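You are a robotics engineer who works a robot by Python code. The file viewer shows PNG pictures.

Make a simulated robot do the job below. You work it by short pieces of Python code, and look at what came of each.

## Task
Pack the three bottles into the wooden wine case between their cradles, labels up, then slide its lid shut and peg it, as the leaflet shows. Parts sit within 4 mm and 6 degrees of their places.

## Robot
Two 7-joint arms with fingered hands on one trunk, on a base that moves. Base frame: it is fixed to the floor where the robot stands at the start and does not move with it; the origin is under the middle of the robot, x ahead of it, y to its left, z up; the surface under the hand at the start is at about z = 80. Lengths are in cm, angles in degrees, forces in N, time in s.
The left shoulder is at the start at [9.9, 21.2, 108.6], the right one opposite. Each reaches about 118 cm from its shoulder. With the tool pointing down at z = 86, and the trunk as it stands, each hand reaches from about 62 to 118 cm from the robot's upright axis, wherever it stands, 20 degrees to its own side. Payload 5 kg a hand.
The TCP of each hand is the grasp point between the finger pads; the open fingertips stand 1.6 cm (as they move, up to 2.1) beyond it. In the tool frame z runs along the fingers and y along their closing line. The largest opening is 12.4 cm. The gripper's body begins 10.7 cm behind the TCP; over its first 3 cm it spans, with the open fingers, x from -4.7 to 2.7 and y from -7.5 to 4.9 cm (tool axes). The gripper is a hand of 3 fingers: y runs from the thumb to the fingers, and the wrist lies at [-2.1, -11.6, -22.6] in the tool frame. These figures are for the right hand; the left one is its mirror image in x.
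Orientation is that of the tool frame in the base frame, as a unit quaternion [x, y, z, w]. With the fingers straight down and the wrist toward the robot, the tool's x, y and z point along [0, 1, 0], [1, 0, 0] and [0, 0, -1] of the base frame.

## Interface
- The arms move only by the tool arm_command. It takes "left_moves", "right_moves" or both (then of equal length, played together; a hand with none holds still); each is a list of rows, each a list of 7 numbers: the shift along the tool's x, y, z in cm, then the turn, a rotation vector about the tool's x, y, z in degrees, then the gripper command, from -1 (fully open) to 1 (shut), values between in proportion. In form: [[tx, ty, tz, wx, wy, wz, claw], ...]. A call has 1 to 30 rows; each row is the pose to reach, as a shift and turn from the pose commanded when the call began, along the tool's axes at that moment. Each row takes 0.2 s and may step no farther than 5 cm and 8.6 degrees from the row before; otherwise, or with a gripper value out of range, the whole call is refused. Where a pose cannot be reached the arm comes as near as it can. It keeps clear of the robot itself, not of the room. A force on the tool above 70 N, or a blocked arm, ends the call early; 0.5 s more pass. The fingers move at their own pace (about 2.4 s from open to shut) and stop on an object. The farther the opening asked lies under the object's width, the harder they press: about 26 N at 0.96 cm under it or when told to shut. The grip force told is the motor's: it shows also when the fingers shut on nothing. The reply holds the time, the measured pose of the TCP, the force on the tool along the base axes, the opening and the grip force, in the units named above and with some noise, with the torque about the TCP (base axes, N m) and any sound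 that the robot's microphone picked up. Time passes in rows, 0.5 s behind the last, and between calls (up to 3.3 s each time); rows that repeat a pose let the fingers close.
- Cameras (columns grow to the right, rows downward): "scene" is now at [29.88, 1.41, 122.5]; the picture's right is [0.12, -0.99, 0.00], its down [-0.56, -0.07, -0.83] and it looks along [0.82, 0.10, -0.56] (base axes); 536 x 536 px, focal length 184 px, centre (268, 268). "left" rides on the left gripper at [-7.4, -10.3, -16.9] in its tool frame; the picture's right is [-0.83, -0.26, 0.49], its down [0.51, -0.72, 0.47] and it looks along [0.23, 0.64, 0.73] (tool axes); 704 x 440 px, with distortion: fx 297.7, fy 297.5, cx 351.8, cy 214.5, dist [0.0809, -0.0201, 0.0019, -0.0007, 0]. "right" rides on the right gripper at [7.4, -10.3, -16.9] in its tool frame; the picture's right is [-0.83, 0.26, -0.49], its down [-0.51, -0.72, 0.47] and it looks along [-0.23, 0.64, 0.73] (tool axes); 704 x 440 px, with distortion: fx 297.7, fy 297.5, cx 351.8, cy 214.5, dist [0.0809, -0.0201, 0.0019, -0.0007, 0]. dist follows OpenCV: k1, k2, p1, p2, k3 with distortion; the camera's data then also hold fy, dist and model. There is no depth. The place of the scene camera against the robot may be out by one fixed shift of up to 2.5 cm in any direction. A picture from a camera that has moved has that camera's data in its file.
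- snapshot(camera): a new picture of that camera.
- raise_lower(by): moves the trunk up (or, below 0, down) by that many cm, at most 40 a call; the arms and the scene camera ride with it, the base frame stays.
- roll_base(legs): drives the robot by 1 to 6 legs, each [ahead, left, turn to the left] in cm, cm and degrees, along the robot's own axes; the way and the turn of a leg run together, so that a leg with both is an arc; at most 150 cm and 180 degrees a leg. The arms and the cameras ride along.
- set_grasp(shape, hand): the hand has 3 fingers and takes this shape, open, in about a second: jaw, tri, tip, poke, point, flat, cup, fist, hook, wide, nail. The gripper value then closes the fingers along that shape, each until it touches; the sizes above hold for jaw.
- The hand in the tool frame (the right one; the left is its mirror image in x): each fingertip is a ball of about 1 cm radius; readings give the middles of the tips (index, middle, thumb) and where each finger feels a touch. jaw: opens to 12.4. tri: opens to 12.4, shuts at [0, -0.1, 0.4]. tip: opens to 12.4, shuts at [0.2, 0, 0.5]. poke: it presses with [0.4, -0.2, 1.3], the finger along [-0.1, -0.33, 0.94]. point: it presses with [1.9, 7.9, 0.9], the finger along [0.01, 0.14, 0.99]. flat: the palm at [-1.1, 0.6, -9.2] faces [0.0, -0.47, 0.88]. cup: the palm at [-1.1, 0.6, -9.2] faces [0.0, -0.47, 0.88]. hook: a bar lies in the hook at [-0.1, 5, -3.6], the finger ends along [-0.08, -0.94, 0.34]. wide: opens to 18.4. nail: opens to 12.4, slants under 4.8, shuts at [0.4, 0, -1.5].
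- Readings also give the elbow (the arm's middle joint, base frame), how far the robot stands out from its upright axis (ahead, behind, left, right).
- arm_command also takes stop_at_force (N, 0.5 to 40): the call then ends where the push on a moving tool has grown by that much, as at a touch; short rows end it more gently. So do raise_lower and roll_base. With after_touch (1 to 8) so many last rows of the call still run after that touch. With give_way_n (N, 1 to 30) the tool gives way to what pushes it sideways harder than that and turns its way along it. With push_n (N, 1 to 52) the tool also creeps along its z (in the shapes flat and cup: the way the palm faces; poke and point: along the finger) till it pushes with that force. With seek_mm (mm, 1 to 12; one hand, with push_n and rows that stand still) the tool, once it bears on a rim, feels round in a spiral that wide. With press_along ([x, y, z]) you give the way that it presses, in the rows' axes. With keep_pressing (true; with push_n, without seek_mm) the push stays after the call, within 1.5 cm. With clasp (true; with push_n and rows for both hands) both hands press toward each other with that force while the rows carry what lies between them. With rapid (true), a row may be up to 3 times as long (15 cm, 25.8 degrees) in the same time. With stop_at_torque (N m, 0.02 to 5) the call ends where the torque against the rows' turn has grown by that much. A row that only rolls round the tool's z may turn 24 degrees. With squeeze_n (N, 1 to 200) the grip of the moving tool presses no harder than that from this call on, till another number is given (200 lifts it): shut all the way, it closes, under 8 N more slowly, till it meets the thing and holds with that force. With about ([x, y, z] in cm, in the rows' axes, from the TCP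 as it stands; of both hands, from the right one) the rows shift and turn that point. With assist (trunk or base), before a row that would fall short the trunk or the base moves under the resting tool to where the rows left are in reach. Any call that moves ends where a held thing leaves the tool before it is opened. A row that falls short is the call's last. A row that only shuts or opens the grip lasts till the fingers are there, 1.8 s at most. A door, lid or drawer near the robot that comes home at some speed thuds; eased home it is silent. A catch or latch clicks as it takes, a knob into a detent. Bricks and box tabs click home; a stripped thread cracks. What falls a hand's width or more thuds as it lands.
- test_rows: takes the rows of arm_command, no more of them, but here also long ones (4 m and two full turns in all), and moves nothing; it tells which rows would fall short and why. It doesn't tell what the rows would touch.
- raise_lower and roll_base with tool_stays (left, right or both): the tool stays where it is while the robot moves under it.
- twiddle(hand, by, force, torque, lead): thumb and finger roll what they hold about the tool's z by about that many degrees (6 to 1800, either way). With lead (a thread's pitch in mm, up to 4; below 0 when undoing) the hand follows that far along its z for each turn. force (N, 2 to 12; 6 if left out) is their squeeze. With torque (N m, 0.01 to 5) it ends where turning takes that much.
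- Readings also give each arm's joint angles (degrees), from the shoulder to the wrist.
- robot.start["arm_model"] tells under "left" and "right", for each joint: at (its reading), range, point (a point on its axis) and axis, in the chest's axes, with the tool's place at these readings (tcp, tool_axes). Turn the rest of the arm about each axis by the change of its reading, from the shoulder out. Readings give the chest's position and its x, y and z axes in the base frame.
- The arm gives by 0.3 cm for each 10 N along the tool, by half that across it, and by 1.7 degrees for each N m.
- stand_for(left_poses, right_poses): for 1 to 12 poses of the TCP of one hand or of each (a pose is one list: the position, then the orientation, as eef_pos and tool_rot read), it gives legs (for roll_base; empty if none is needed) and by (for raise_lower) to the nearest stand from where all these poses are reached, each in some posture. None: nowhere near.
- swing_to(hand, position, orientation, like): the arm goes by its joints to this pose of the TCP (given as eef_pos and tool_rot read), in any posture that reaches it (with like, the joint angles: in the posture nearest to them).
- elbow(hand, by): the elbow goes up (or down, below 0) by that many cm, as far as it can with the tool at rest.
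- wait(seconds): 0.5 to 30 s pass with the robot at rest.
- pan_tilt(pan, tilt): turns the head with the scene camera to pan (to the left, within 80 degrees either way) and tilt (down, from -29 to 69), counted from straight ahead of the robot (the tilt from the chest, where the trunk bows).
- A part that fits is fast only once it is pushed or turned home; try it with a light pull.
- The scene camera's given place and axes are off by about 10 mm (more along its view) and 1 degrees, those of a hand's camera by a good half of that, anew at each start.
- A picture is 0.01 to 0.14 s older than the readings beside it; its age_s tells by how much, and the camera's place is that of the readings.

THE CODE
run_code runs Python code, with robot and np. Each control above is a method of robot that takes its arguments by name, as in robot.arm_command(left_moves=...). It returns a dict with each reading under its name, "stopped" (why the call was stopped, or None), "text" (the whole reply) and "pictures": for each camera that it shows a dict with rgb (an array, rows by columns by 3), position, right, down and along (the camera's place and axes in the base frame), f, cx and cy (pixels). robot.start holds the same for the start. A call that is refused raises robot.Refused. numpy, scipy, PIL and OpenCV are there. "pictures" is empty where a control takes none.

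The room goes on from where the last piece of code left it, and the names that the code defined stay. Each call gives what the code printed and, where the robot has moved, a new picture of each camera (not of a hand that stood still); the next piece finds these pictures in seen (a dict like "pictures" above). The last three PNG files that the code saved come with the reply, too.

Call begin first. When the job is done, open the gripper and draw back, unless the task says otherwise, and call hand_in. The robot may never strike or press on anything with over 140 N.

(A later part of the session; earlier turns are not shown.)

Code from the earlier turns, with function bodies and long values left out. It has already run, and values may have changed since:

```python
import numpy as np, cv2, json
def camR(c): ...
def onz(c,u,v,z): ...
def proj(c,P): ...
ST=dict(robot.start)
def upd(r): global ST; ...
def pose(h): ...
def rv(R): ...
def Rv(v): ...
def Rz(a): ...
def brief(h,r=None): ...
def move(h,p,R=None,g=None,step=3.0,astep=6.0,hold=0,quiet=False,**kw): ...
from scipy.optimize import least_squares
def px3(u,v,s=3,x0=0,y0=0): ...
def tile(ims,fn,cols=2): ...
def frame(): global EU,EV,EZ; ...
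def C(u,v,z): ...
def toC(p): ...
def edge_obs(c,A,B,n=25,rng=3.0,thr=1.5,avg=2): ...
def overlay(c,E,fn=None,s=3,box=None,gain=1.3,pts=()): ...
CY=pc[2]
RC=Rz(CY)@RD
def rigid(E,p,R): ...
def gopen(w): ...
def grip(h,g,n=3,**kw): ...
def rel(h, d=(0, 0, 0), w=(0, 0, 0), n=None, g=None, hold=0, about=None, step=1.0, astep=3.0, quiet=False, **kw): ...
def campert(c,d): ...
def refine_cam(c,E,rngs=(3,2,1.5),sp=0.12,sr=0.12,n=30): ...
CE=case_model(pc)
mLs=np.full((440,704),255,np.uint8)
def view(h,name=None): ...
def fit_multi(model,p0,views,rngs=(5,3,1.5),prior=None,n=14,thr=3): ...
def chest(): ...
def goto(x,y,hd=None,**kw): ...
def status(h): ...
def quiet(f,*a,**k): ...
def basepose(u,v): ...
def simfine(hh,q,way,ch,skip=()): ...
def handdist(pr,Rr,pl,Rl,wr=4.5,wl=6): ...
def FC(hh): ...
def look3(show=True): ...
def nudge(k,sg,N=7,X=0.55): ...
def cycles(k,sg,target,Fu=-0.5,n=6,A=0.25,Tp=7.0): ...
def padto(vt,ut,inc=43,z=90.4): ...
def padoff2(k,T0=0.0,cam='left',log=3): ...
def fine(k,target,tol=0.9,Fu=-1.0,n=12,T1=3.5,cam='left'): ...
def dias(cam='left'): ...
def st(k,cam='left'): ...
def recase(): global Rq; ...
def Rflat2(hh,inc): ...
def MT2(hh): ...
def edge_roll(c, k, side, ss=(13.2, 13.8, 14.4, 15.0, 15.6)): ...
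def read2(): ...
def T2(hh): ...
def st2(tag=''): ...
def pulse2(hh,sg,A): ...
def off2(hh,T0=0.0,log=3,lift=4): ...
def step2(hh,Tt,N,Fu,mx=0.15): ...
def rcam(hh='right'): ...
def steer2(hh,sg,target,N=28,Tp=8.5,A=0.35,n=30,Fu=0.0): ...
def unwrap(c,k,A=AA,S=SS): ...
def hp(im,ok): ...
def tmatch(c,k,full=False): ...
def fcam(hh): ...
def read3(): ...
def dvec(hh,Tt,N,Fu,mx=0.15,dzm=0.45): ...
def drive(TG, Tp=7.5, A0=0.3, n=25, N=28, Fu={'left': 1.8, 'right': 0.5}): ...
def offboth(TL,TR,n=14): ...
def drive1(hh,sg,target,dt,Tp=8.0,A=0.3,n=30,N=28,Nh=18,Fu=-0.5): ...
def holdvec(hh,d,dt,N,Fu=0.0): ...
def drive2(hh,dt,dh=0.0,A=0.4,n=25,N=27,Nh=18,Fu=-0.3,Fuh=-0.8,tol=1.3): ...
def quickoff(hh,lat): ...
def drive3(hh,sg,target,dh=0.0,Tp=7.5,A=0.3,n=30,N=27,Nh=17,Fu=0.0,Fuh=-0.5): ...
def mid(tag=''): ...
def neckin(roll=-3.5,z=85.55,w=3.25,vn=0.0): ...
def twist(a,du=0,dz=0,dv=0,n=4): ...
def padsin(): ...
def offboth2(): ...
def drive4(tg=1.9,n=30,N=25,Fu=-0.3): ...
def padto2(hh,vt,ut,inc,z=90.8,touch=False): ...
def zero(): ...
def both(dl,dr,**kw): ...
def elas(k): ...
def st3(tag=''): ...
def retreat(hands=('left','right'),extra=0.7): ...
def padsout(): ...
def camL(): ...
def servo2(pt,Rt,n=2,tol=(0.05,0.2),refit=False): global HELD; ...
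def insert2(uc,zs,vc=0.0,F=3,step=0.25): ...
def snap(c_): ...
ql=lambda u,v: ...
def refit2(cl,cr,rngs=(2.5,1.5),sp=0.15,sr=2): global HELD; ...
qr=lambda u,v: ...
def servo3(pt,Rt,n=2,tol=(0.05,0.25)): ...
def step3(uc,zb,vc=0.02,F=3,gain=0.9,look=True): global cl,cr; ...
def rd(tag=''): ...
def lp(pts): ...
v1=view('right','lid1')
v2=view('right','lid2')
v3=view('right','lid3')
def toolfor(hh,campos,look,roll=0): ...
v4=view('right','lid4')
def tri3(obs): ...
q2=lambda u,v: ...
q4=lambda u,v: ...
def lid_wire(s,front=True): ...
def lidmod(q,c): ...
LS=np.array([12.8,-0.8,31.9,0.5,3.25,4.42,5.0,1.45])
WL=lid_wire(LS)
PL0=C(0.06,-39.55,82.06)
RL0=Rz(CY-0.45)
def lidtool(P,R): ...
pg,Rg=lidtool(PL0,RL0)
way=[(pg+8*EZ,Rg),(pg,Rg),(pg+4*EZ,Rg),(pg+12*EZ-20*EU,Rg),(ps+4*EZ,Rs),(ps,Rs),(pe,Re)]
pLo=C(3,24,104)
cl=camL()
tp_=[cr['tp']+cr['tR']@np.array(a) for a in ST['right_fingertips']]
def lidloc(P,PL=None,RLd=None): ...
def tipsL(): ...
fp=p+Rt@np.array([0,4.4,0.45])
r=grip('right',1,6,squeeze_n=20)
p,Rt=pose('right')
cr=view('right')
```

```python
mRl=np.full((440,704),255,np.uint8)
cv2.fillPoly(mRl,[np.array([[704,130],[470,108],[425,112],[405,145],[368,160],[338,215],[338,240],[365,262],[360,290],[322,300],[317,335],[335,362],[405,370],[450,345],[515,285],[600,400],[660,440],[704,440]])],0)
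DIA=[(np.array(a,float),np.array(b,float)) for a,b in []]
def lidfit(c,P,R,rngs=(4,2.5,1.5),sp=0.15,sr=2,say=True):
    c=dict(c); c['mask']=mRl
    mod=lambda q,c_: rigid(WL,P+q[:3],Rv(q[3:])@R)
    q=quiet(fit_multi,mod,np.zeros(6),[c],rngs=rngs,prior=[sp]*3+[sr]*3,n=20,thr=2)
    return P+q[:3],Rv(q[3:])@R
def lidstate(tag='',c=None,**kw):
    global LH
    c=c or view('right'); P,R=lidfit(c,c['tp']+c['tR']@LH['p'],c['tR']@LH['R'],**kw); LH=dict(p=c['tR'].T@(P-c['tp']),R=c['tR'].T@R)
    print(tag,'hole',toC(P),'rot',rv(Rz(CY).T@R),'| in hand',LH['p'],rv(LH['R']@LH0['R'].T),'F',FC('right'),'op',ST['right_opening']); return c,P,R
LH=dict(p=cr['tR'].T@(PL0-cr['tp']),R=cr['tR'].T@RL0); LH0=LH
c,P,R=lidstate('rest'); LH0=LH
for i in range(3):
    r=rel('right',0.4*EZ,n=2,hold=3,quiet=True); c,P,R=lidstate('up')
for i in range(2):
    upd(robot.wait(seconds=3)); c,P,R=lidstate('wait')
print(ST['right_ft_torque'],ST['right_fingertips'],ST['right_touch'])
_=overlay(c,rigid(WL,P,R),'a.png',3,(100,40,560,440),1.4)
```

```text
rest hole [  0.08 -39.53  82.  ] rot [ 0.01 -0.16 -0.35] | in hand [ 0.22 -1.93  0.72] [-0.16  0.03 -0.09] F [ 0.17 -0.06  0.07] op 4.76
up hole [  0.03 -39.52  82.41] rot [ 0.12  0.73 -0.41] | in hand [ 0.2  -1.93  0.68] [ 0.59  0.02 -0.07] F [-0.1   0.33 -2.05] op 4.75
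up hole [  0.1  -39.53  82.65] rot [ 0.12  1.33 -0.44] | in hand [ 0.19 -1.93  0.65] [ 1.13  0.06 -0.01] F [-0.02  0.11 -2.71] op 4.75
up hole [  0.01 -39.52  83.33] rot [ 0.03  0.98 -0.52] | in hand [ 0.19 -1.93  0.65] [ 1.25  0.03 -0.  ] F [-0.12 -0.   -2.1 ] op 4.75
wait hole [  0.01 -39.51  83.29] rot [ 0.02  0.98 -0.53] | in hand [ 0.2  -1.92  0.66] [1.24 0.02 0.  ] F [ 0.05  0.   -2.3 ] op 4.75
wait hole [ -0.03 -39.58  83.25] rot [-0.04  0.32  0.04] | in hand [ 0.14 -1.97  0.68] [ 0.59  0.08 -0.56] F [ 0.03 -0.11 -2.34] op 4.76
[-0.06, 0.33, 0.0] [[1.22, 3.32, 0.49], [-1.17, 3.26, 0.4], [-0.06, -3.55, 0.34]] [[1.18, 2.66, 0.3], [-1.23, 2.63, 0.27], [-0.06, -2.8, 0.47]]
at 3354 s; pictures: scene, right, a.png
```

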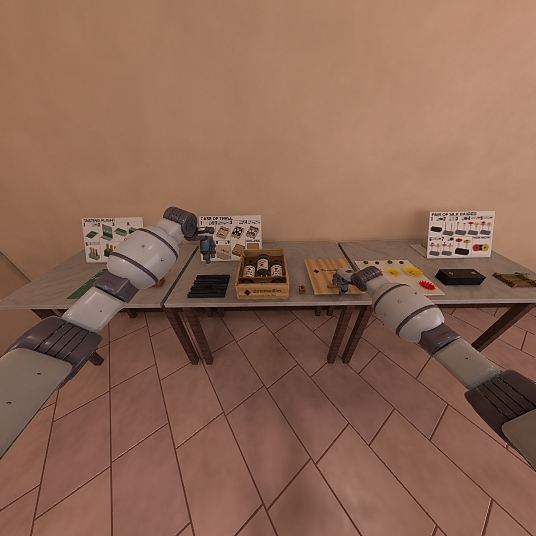

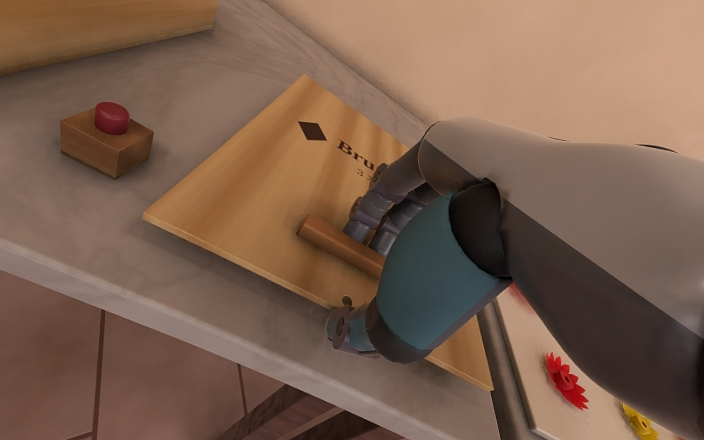

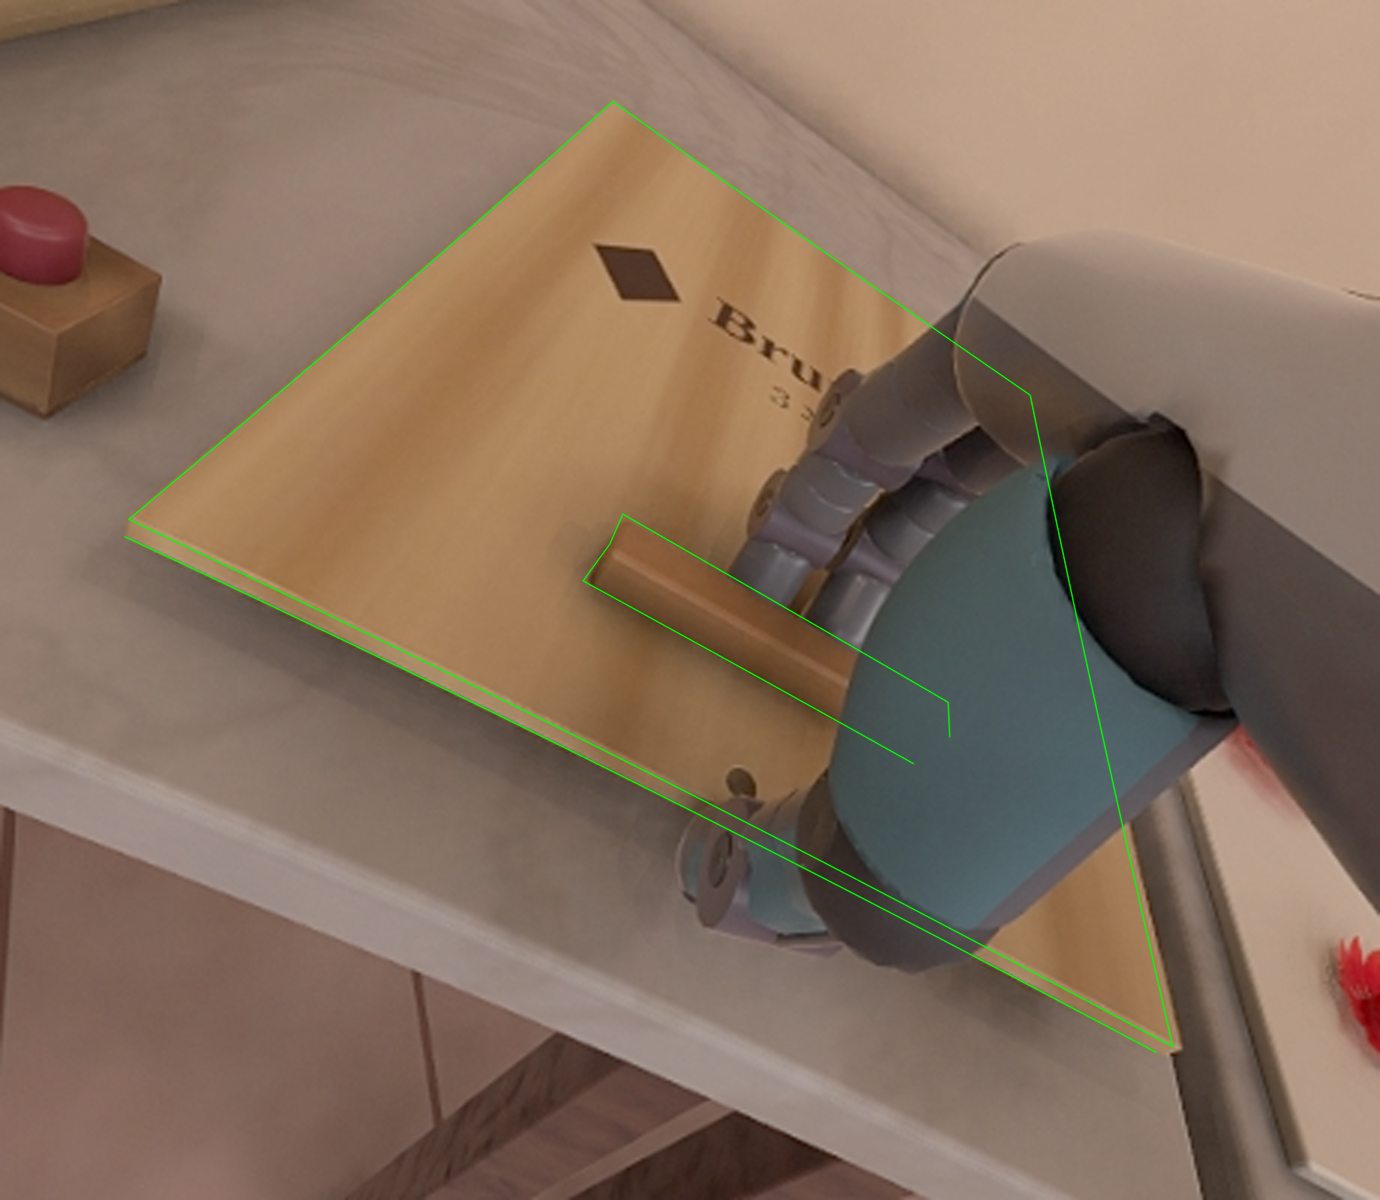

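```python
def lidmove(P,R,**kw):
    tR=R@LH['R'].T; return move('right',P-tR@LH['p'],tR,**kw)
Rl_=Rz(CY)
r=lidmove(C(0,-39.5,86.5),Rl_,step=0.8,astep=1,quiet=True)
r=lidmove(C(-37,-39.5,88.5),Rl_,step=2,hold=2,quiet=True); c,P,R=lidstate('back')
move('left',C(-3,6,106),RC,hold=2,quiet=True)
r=lidmove(C(-36,0,91.0),Rl_,step=2,hold=4,quiet=True); c,P,R=lidstate('front'); status('right'); status('left')
print('hand gap',handdist(*pose('right'),*pose('left')))
cl=camL(); cr=view('right')
overlay(cl,rigid(WL,P,R)+CE,'a.png',3,(200,60,704,440),1.4); _=overlay(cr,rigid(WL,P,R)+CE,'b.png',4,(100,0,500,280),1.4)
```

```text
back hole [-36.8  -39.22  88.44] rot [-0.4  -0.56 -0.21] | in hand [ 0.13 -2.    0.71] [ 0.27 -0.26 -0.45] F [-0.51 -0.41 -2.31] op 4.71
front hole [-35.97  -0.01  90.92] rot [-1.2  -0.83 -2.  ] | in hand [ 0.25 -2.06  0.71] [-0.69 -1.89  0.96] F [ 0.08  0.6  -2.29] op 4.57
right q [31.2, 18.1, -50.5, 126.8, -13.6, -93.5, 51.3] elbow [-8.3, -37.03, 91.24] arm clr (np.float64(43.8), 'caseF', 8)
left q [69.6, 23.6, -44.5, 88.1, 30.0, -86.3, 39.0] elbow [2.84, 37.09, 112.58] arm clr (np.float64(30.33), 'caseL', 8)
hand gap (np.float64(22.4), 11, 1)
at 3368 s; pictures: scene, right, left, a.png, b.png
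```

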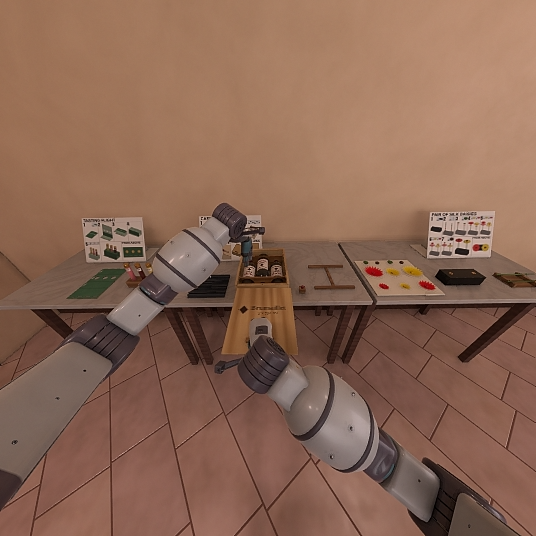

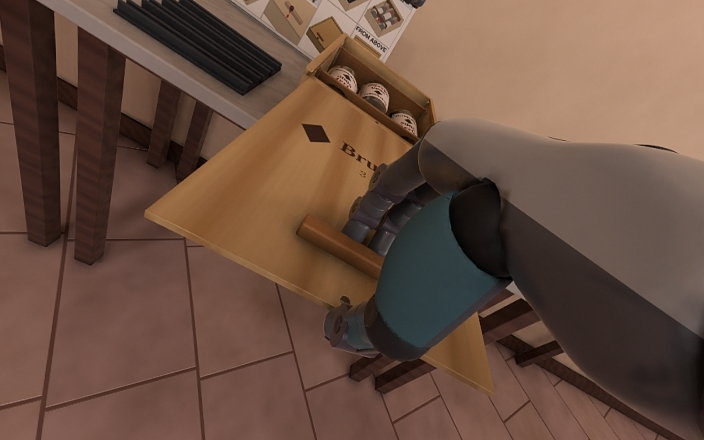

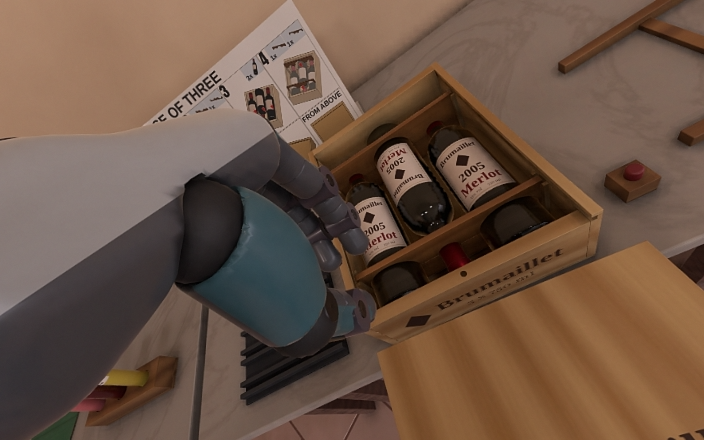

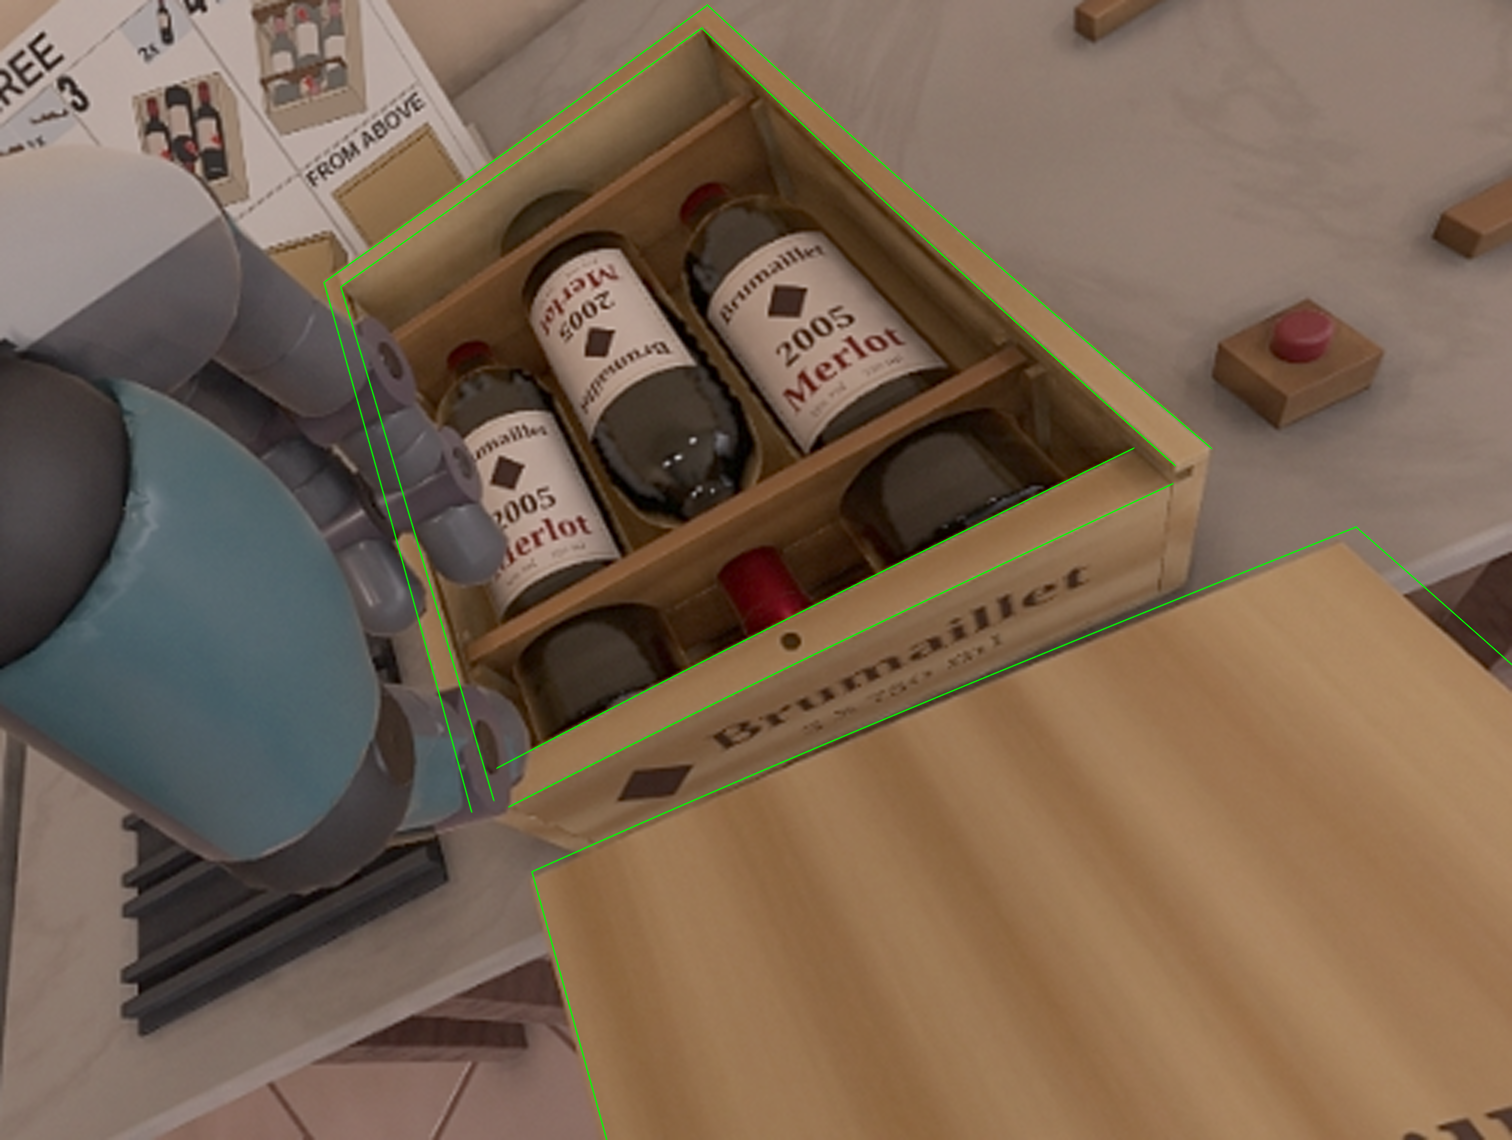

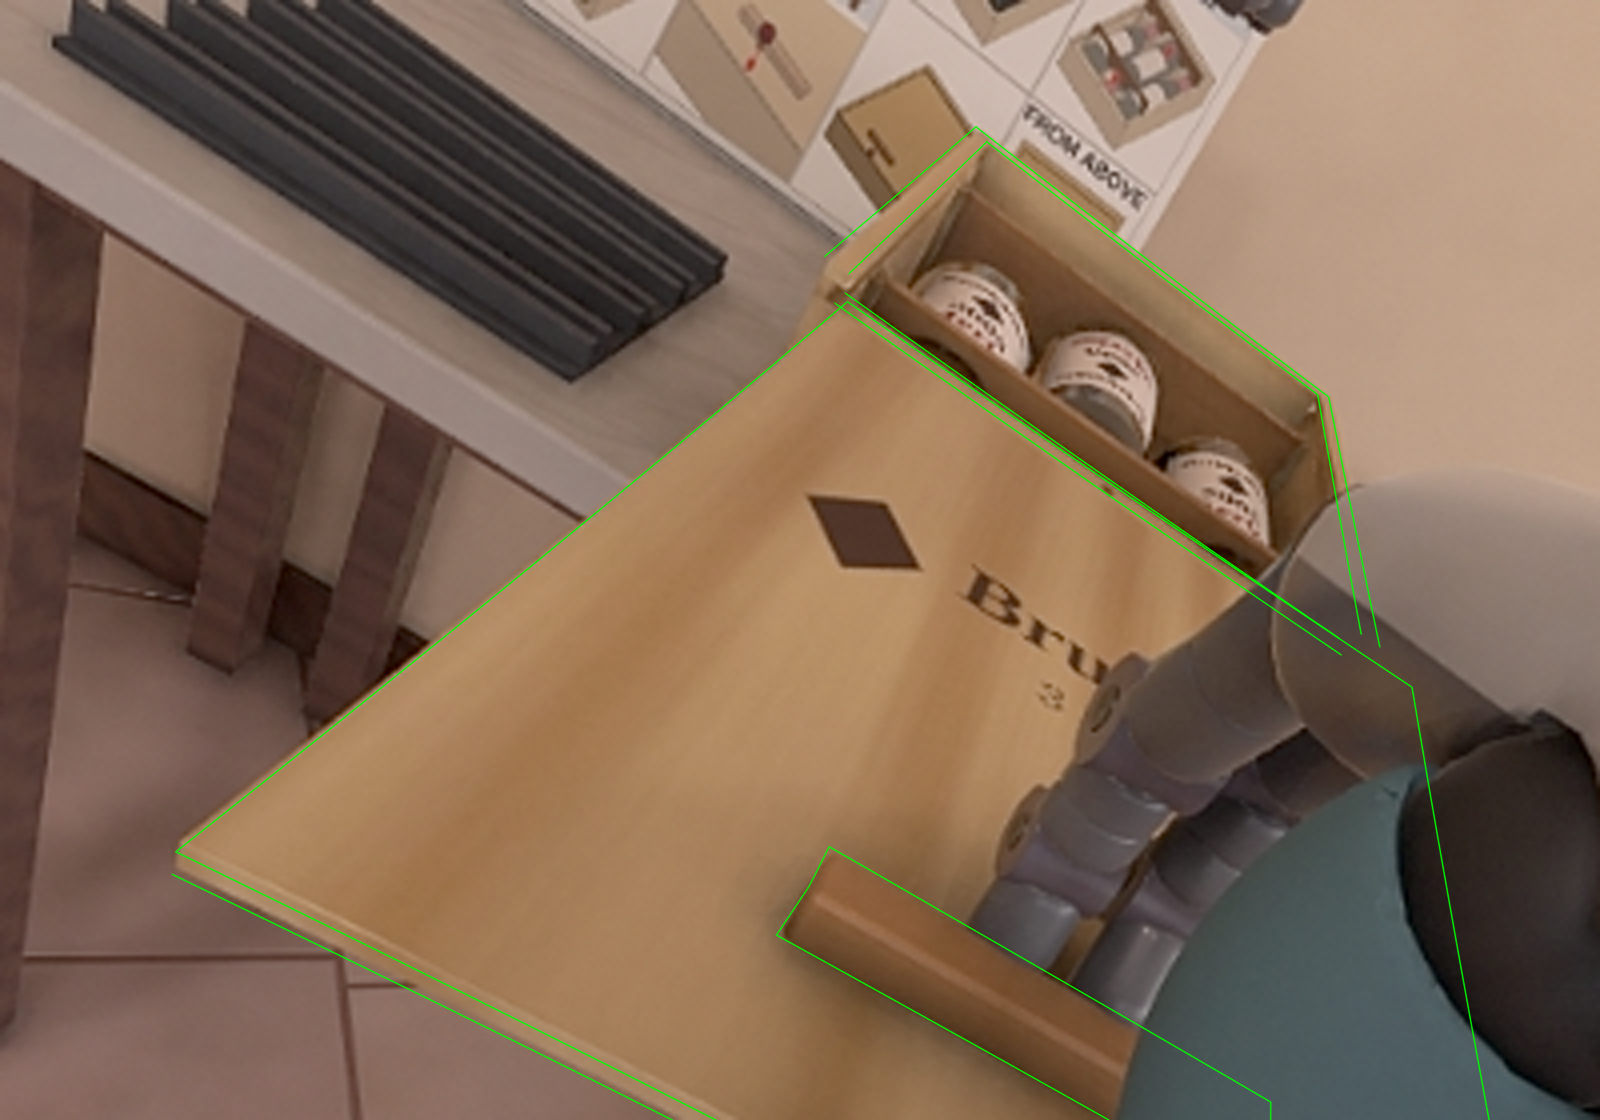

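```python
r=upd(robot.wait(seconds=0.5)); print(r['right_fingertips'],r.get('right_touch'),r['right_opening'],r['right_grip_force'])
# diamond corners on the lid from the resting views
dc=[lidloc(onz(v2,*px3(u_,v_,2),82.04)) for u_,v_ in [(254,419),(321,405),(326,451),(256,470)]]; print(np.round(dc,2))
def diaw(q): 
    x,y,a,b=q; Pp=[np.array(z) for z in [(x,y+b,0),(x+a,y,0),(x,y-b,0),(x-a,y,0)]]; return [(Pp[i],Pp[(i+1)%4]) for i in range(4)]
dm=np.mean(dc,0)
PLf=C(0.06,-39.53,82.02)
qd=fit_multi(lambda q,c_:rigid(diaw(q),PLf,RL0),[dm[0],dm[1],2.0,2.0],[v1,v2,v3,v4],rngs=(5,3,1.5),prior=[.5,.5,.5,.5],n=8)
DW=diaw(qd)
WLr=[WL[0],WL[1],WL[3],WL[4],WL[5],WL[7],WL[8],WL[9]]+DW*2   # right cam: no far edge (low contrast)
WLl=[WL[0],WL[1],WL[2]]+DW
def lidfit2(cl,cr,P,R,rngs=(6,3,2,1.5),sp=0.2,sr=2):
    cr=dict(cr); cr['mask']=mRl; cl=dict(cl); cl['mask']=mLs
    mod=lambda q,c_: rigid(WLr if c_['h']=='right' else WLl,P+q[:3],Rv(q[3:])@R)
    q=fit_multi(mod,np.zeros(6),[cl,cr],rngs=rngs,prior=[sp]*3+[sr]*3,n=16,thr=3)
    return P+q[:3],Rv(q[3:])@R
def corners(P,R): return np.array([toC(P+R@np.array([LS[2],s*LS[0],-LS[3]])) for s in(1,-1)])
cl=camL(); cr=view('right'); P,R=lidfit2(cl,cr,P,R); print(toC(P),rv(Rz(CY).T@R),corners(P,R))
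LH=dict(p=cr['tR'].T@(P-cr['tp']),R=cr['tR'].T@R); print(LH['p'],rv(LH['R']@LH0['R'].T))
p,Rt=pose('right'); print('touch on lid',[None if a is None else lidloc(p+Rt@np.array(a),P,R) for a in r.get('right_touch',[])]); print('tips',[lidloc(p+Rt@np.array(a),P,R) for a in r['right_fingertips']])
overlay(cl,rigid(WLl,P,R),'a.png',3,(300,180,704,440),1.4); _=overlay(cr,rigid(WLr,P,R),'b.png',4,(130,50,520,420),1.4)
```

```text
[[1.17, 3.32, 0.5], [-1.17, 3.26, 0.4], [0.09, -3.47, 0.39]] [[1.12, 2.6, 0.42], [-1.2, 2.57, 0.22], [0.16, -2.78, 0.64]] 4.57 19.4
[[18.39  9.74 -0.02]
 [20.81  7.94 -0.02]
 [18.53  6.1  -0.02]
 [16.04  7.89 -0.02]]
fit [18.41  7.85  2.39  1.83] 132 0.25
fit [-0.06 -0.03  0.15  0.34  1.02 -0.  ] 221 0.15
[-36.03  -0.04  91.06] [-0.73  0.13 -2.  ] [[ -3.71  11.63  90.33]
 [ -4.6  -13.95  90.66]]
[ 0.25 -2.08  0.56] [ 0.28 -1.43  1.06]
touch on lid [array([4.42, 1.07, 1.14]), array([ 4.42, -1.26,  1.29]), array([-0.75, -0.03, -0.23])]
tips [array([5.14, 1.14, 1.22]), array([ 5.13, -1.21,  1.26]), array([-1.48, -0.12, -0.14])]
at 3368 s; pictures: scene, a.png, b.png
```

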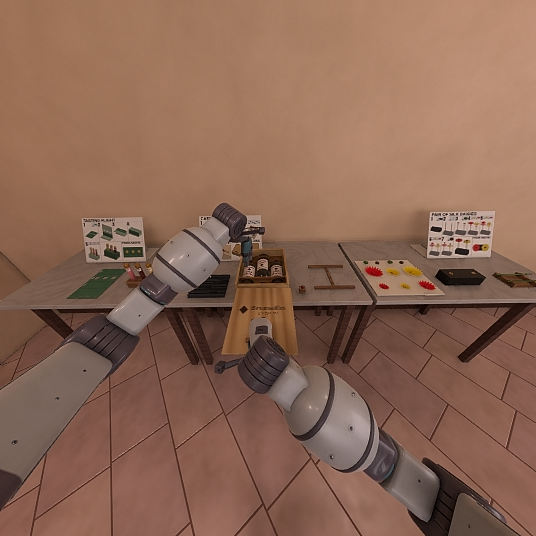

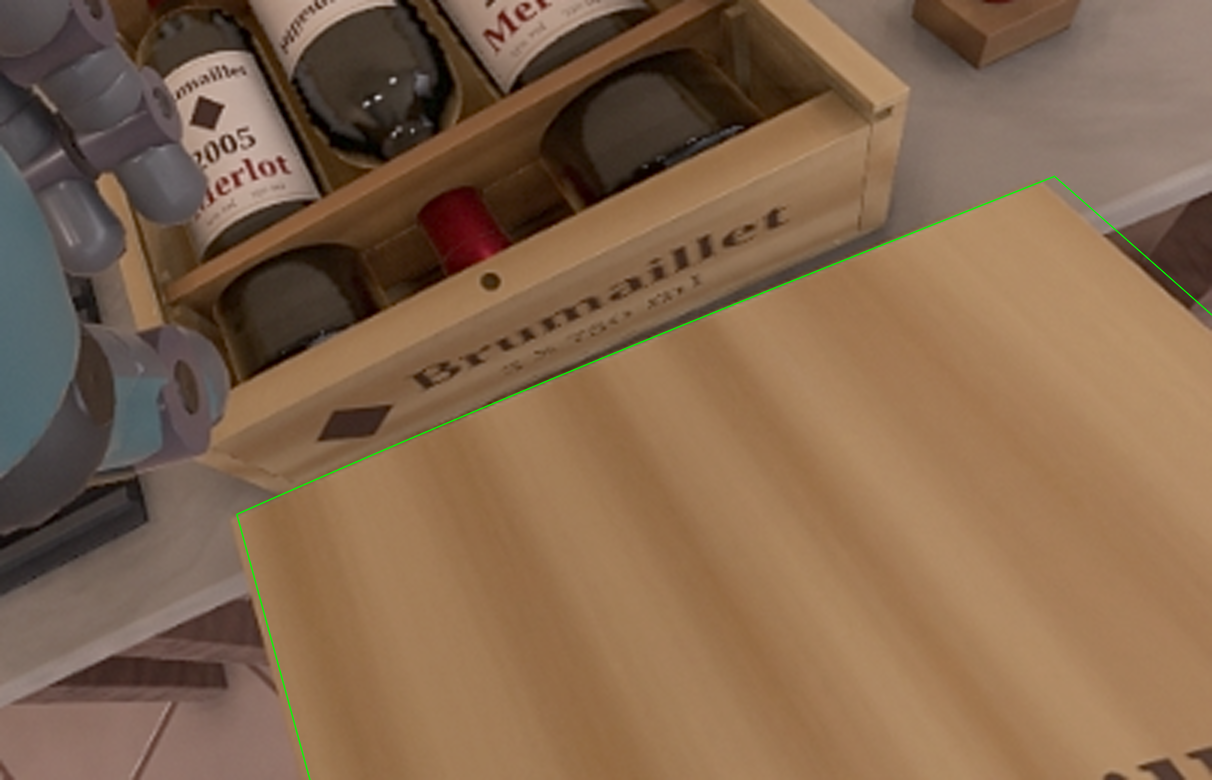

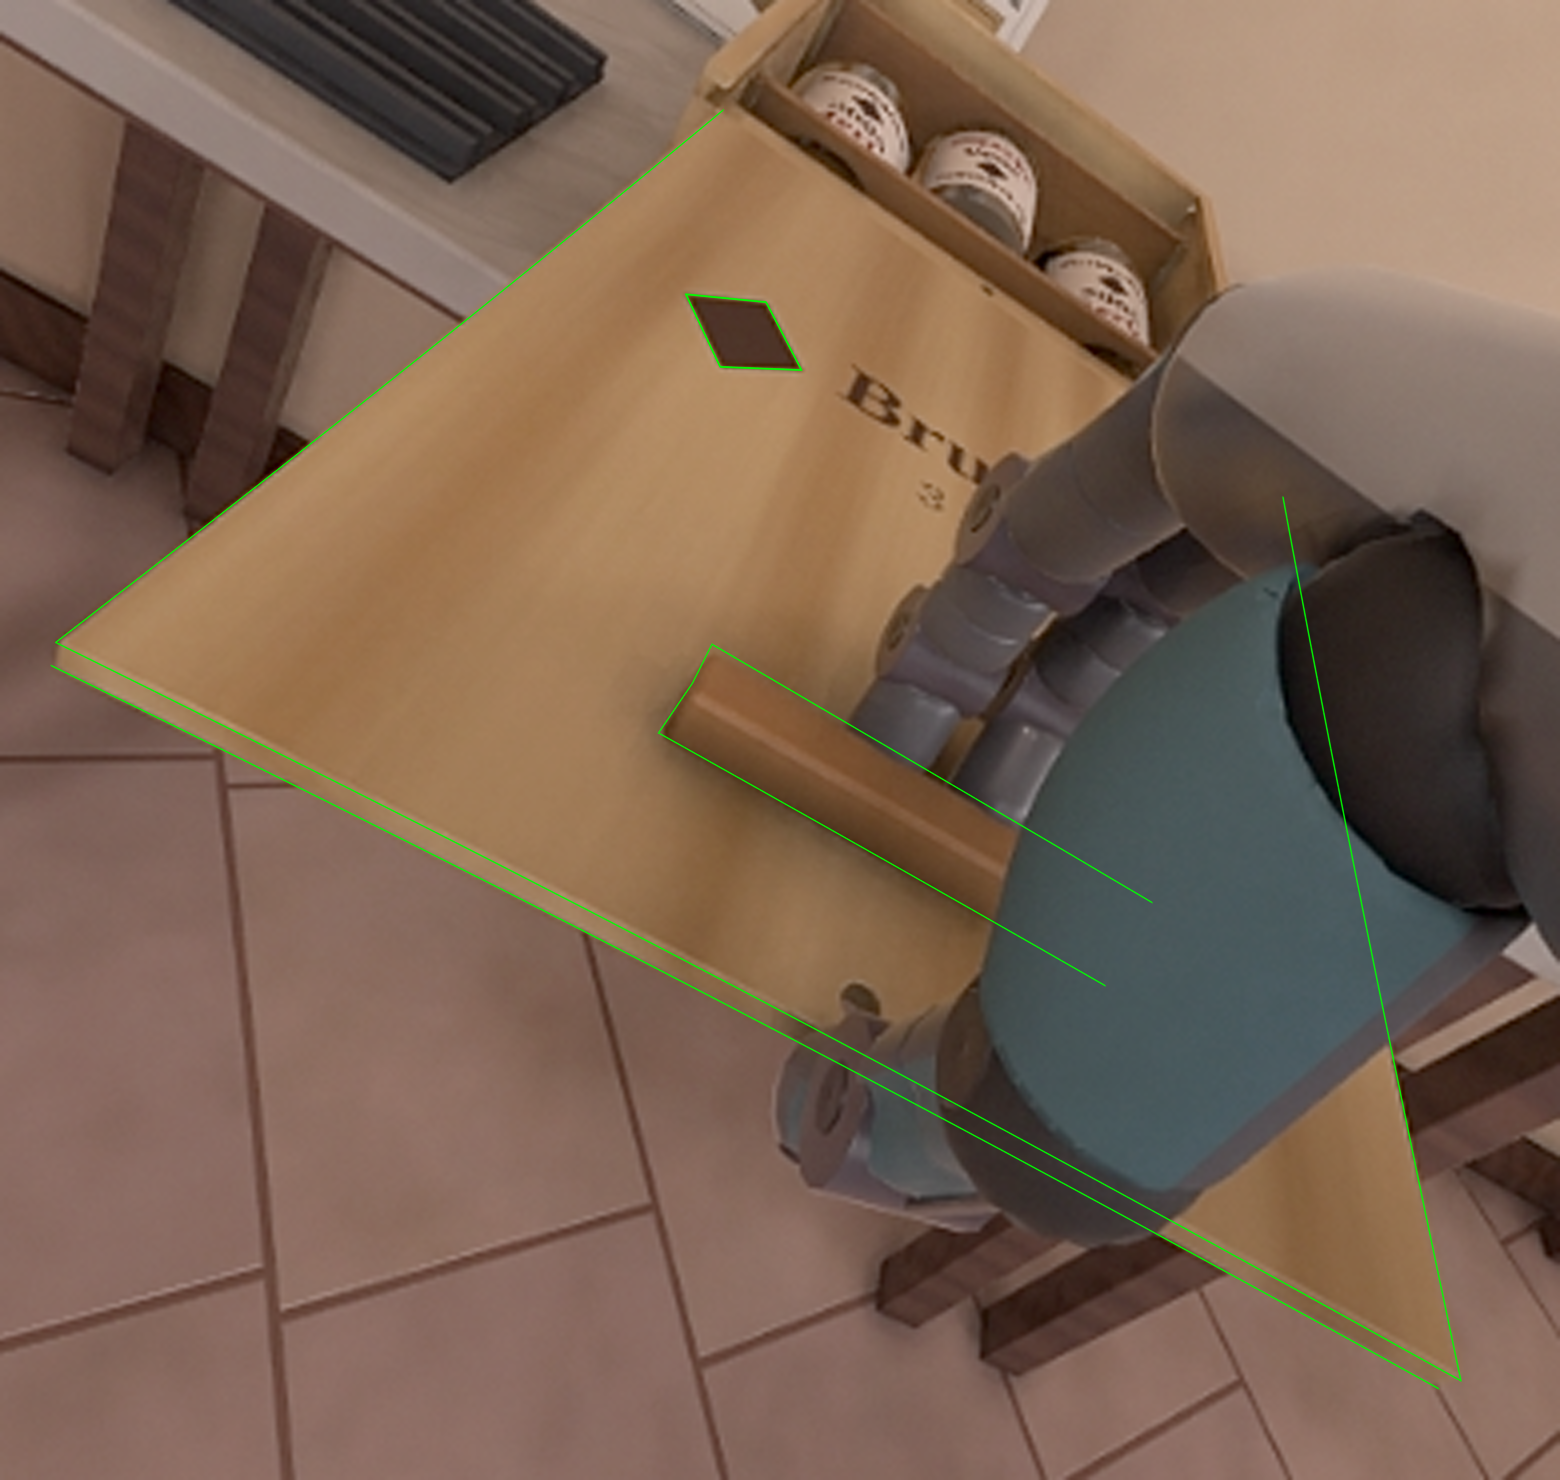

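```python
move('left',C(-3,9.5,105),RC,hold=4,quiet=True)
def lidmask(c,P,R,m,grow=0.25):
    Pp=np.array([P+R@np.array([x_,y_,0]) for x_,y_ in [(LS[1],LS[0]+grow),(LS[2]+grow,LS[0]+grow),(LS[2]+grow,-LS[0]-grow),(LS[1],-LS[0]-grow)]])
    pts=np.vstack([Pp[i]+(Pp[(i+1)%4]-Pp[i])*np.linspace(0,1,25)[:,None] for i in range(4)]); q=(pts-c['position'])@camR(c); ok=(q[:,2]>2)&(np.hypot(q[:,0],q[:,1])<1.7*q[:,2])
    m=m.copy()
    if ok.sum()>3: cv2.fillConvexPoly(m,cv2.convexHull(np.round(proj(c,pts[ok])).astype(np.int32)),0)
    return m
def lidsee(tag='',rngs=(5,2.5,1.5),hw=False):
    global LH,cl,cr,P,R
    cr=view('right'); P0,R0_=cr['tp']+cr['tR']@LH['p'],cr['tR']@LH['R']
    cl=view('left'); cl['mask']=lidmask(cl,P0,R0_,mLs,0.5); cl=quiet(refine_cam,cl,CE,rngs=(3,1.5),sp=0.1,sr=0.1); cl['mask']=mLs
    cr['mask']=mRl; crc=dict(cr); crc['mask']=lidmask(cr,P0,R0_,mRl,0.6)
    x=np.zeros(13)
    def mod(x,kind):
        Pn,Rn=P0+x[:3],Rv(x[3:6])@R0_; sc=np.array([1,1+x[12]/LS[0],1]); sz=lambda Wn,k_: [(a*sc,b*sc) for a,b in Wn[:k_]]+Wn[k_:]
        if kind=='l': return rigid(sz(WLl,3),Pn,Rn)
        if kind=='r': return rigid(sz(WLr,3),Pn,Rn)
        return CE
    for rng in rngs:
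        obs=[]
        for kind,c0 in(('l',cl),('r',cr),('c',crc)):
            cc=c0 if kind=='l' else campert(c0,x[6:12])
            for ei,(A,B) in enumerate(mod(x,kind)):
                o=edge_obs(cc,A,B,(40 if kind=='l' else 14) if np.linalg.norm(A-B)>5 else 7,rng if kind!='c' else min(rng,2.5),thr=3)
                if len(o)>=3: obs.append((kind,ei,np.array([a[0] for a in o]),np.array([a[1] for a in o]),np.array([a[2] for a in o])))
        def f(x):
            M={k_:mod(x,k_) for k_ in 'lrc'}; cp=campert(cr,x[6:12])
            e=np.concatenate([np.sum((proj(cl if k_=='l' else cp,M[k_][ei][0]+(M[k_][ei][1]-M[k_][ei][0])*t_[:,None])-uv)*nr,1) for k_,ei,t_,uv,nr in obs]); e=np.sign(e)*0.7*np.sqrt(np.log1p((e/0.7)**2))
            return np.r_[e/0.7,x[:3]/0.4,x[3:6]/2,x[6:9]/0.1,x[9:12]/0.15,x[12]/(0.1 if hw else 0.001)]
        res=least_squares(f,x); x=res.x
    P,R=P0+x[:3],Rv(x[3:6])@R0_; cr=campert(cr,x[6:12]); LH=dict(p=cr['tR'].T@(P-cr['tp']),R=cr['tR'].T@R)
    k_=corners(P,R); print(tag,'hole',toC(P),'rot',rv(Rz(CY).T@R),'L',k_[0],'R',k_[1],'| med %.2f'%np.median(np.abs(res.fun[:-13]*0.7)),'hand',rv(LH['R']@LH0['R'].T),ST['right_opening'],('hw %.2f'%(LS[0]+x[12]) if hw else ''))
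for i in range(2): lidsee('see',hw=True)
MOUTH=[(C(-0.78,s*a[0],a[1]),C(-0.78,s*b[0],b[1])) for s in(1,-1) for a,b in [((12.35,89.82),(12.85,89.82)),((12.85,89.82),(12.85,90.45)),((12.85,90.45),(12.35,90.45))]]
overlay(cl,rigid(WLl,P,R),'a.png',3,(300,150,704,440),1.4)
def zoom(c,Pw,E,s=16,w=22): 
    u_,v_=np.round(proj(c,Pw)).astype(int); u_=int(np.clip(u_,w,704-w)); v_=int(np.clip(v_,w,440-w)); return overlay(c,E,None,s,(u_-w,v_-w,u_+w,v_+w),1.4)
tile([zoom(cl,C(-0.8,12.6,90),MOUTH),zoom(cl,C(-0.8,-12.6,90),MOUTH),zoom(cr,C(-0.8,12.6,90),MOUTH+rigid(WL,P,R)),zoom(cl,C(-0.8,-12.6,90),[])],'b.png',2)
```

```text
see hole [-36.08   0.06  91.12] rot [-0.76  0.15 -1.48] L [-3.86 12.02 90.37] R [ -4.52 -13.57  90.71] | med 0.18 hand [ 0.24 -1.37  0.65] 4.6 hw 12.82
see hole [-36.07   0.05  91.11] rot [-0.74  0.14 -1.48] L [-3.86 12.02 90.37] R [ -4.51 -13.57  90.7 ] | med 0.17 hand [ 0.24 -1.35  0.65] 4.6 hw 12.82
at 3369 s; pictures: scene, left, a.png, b.png
```

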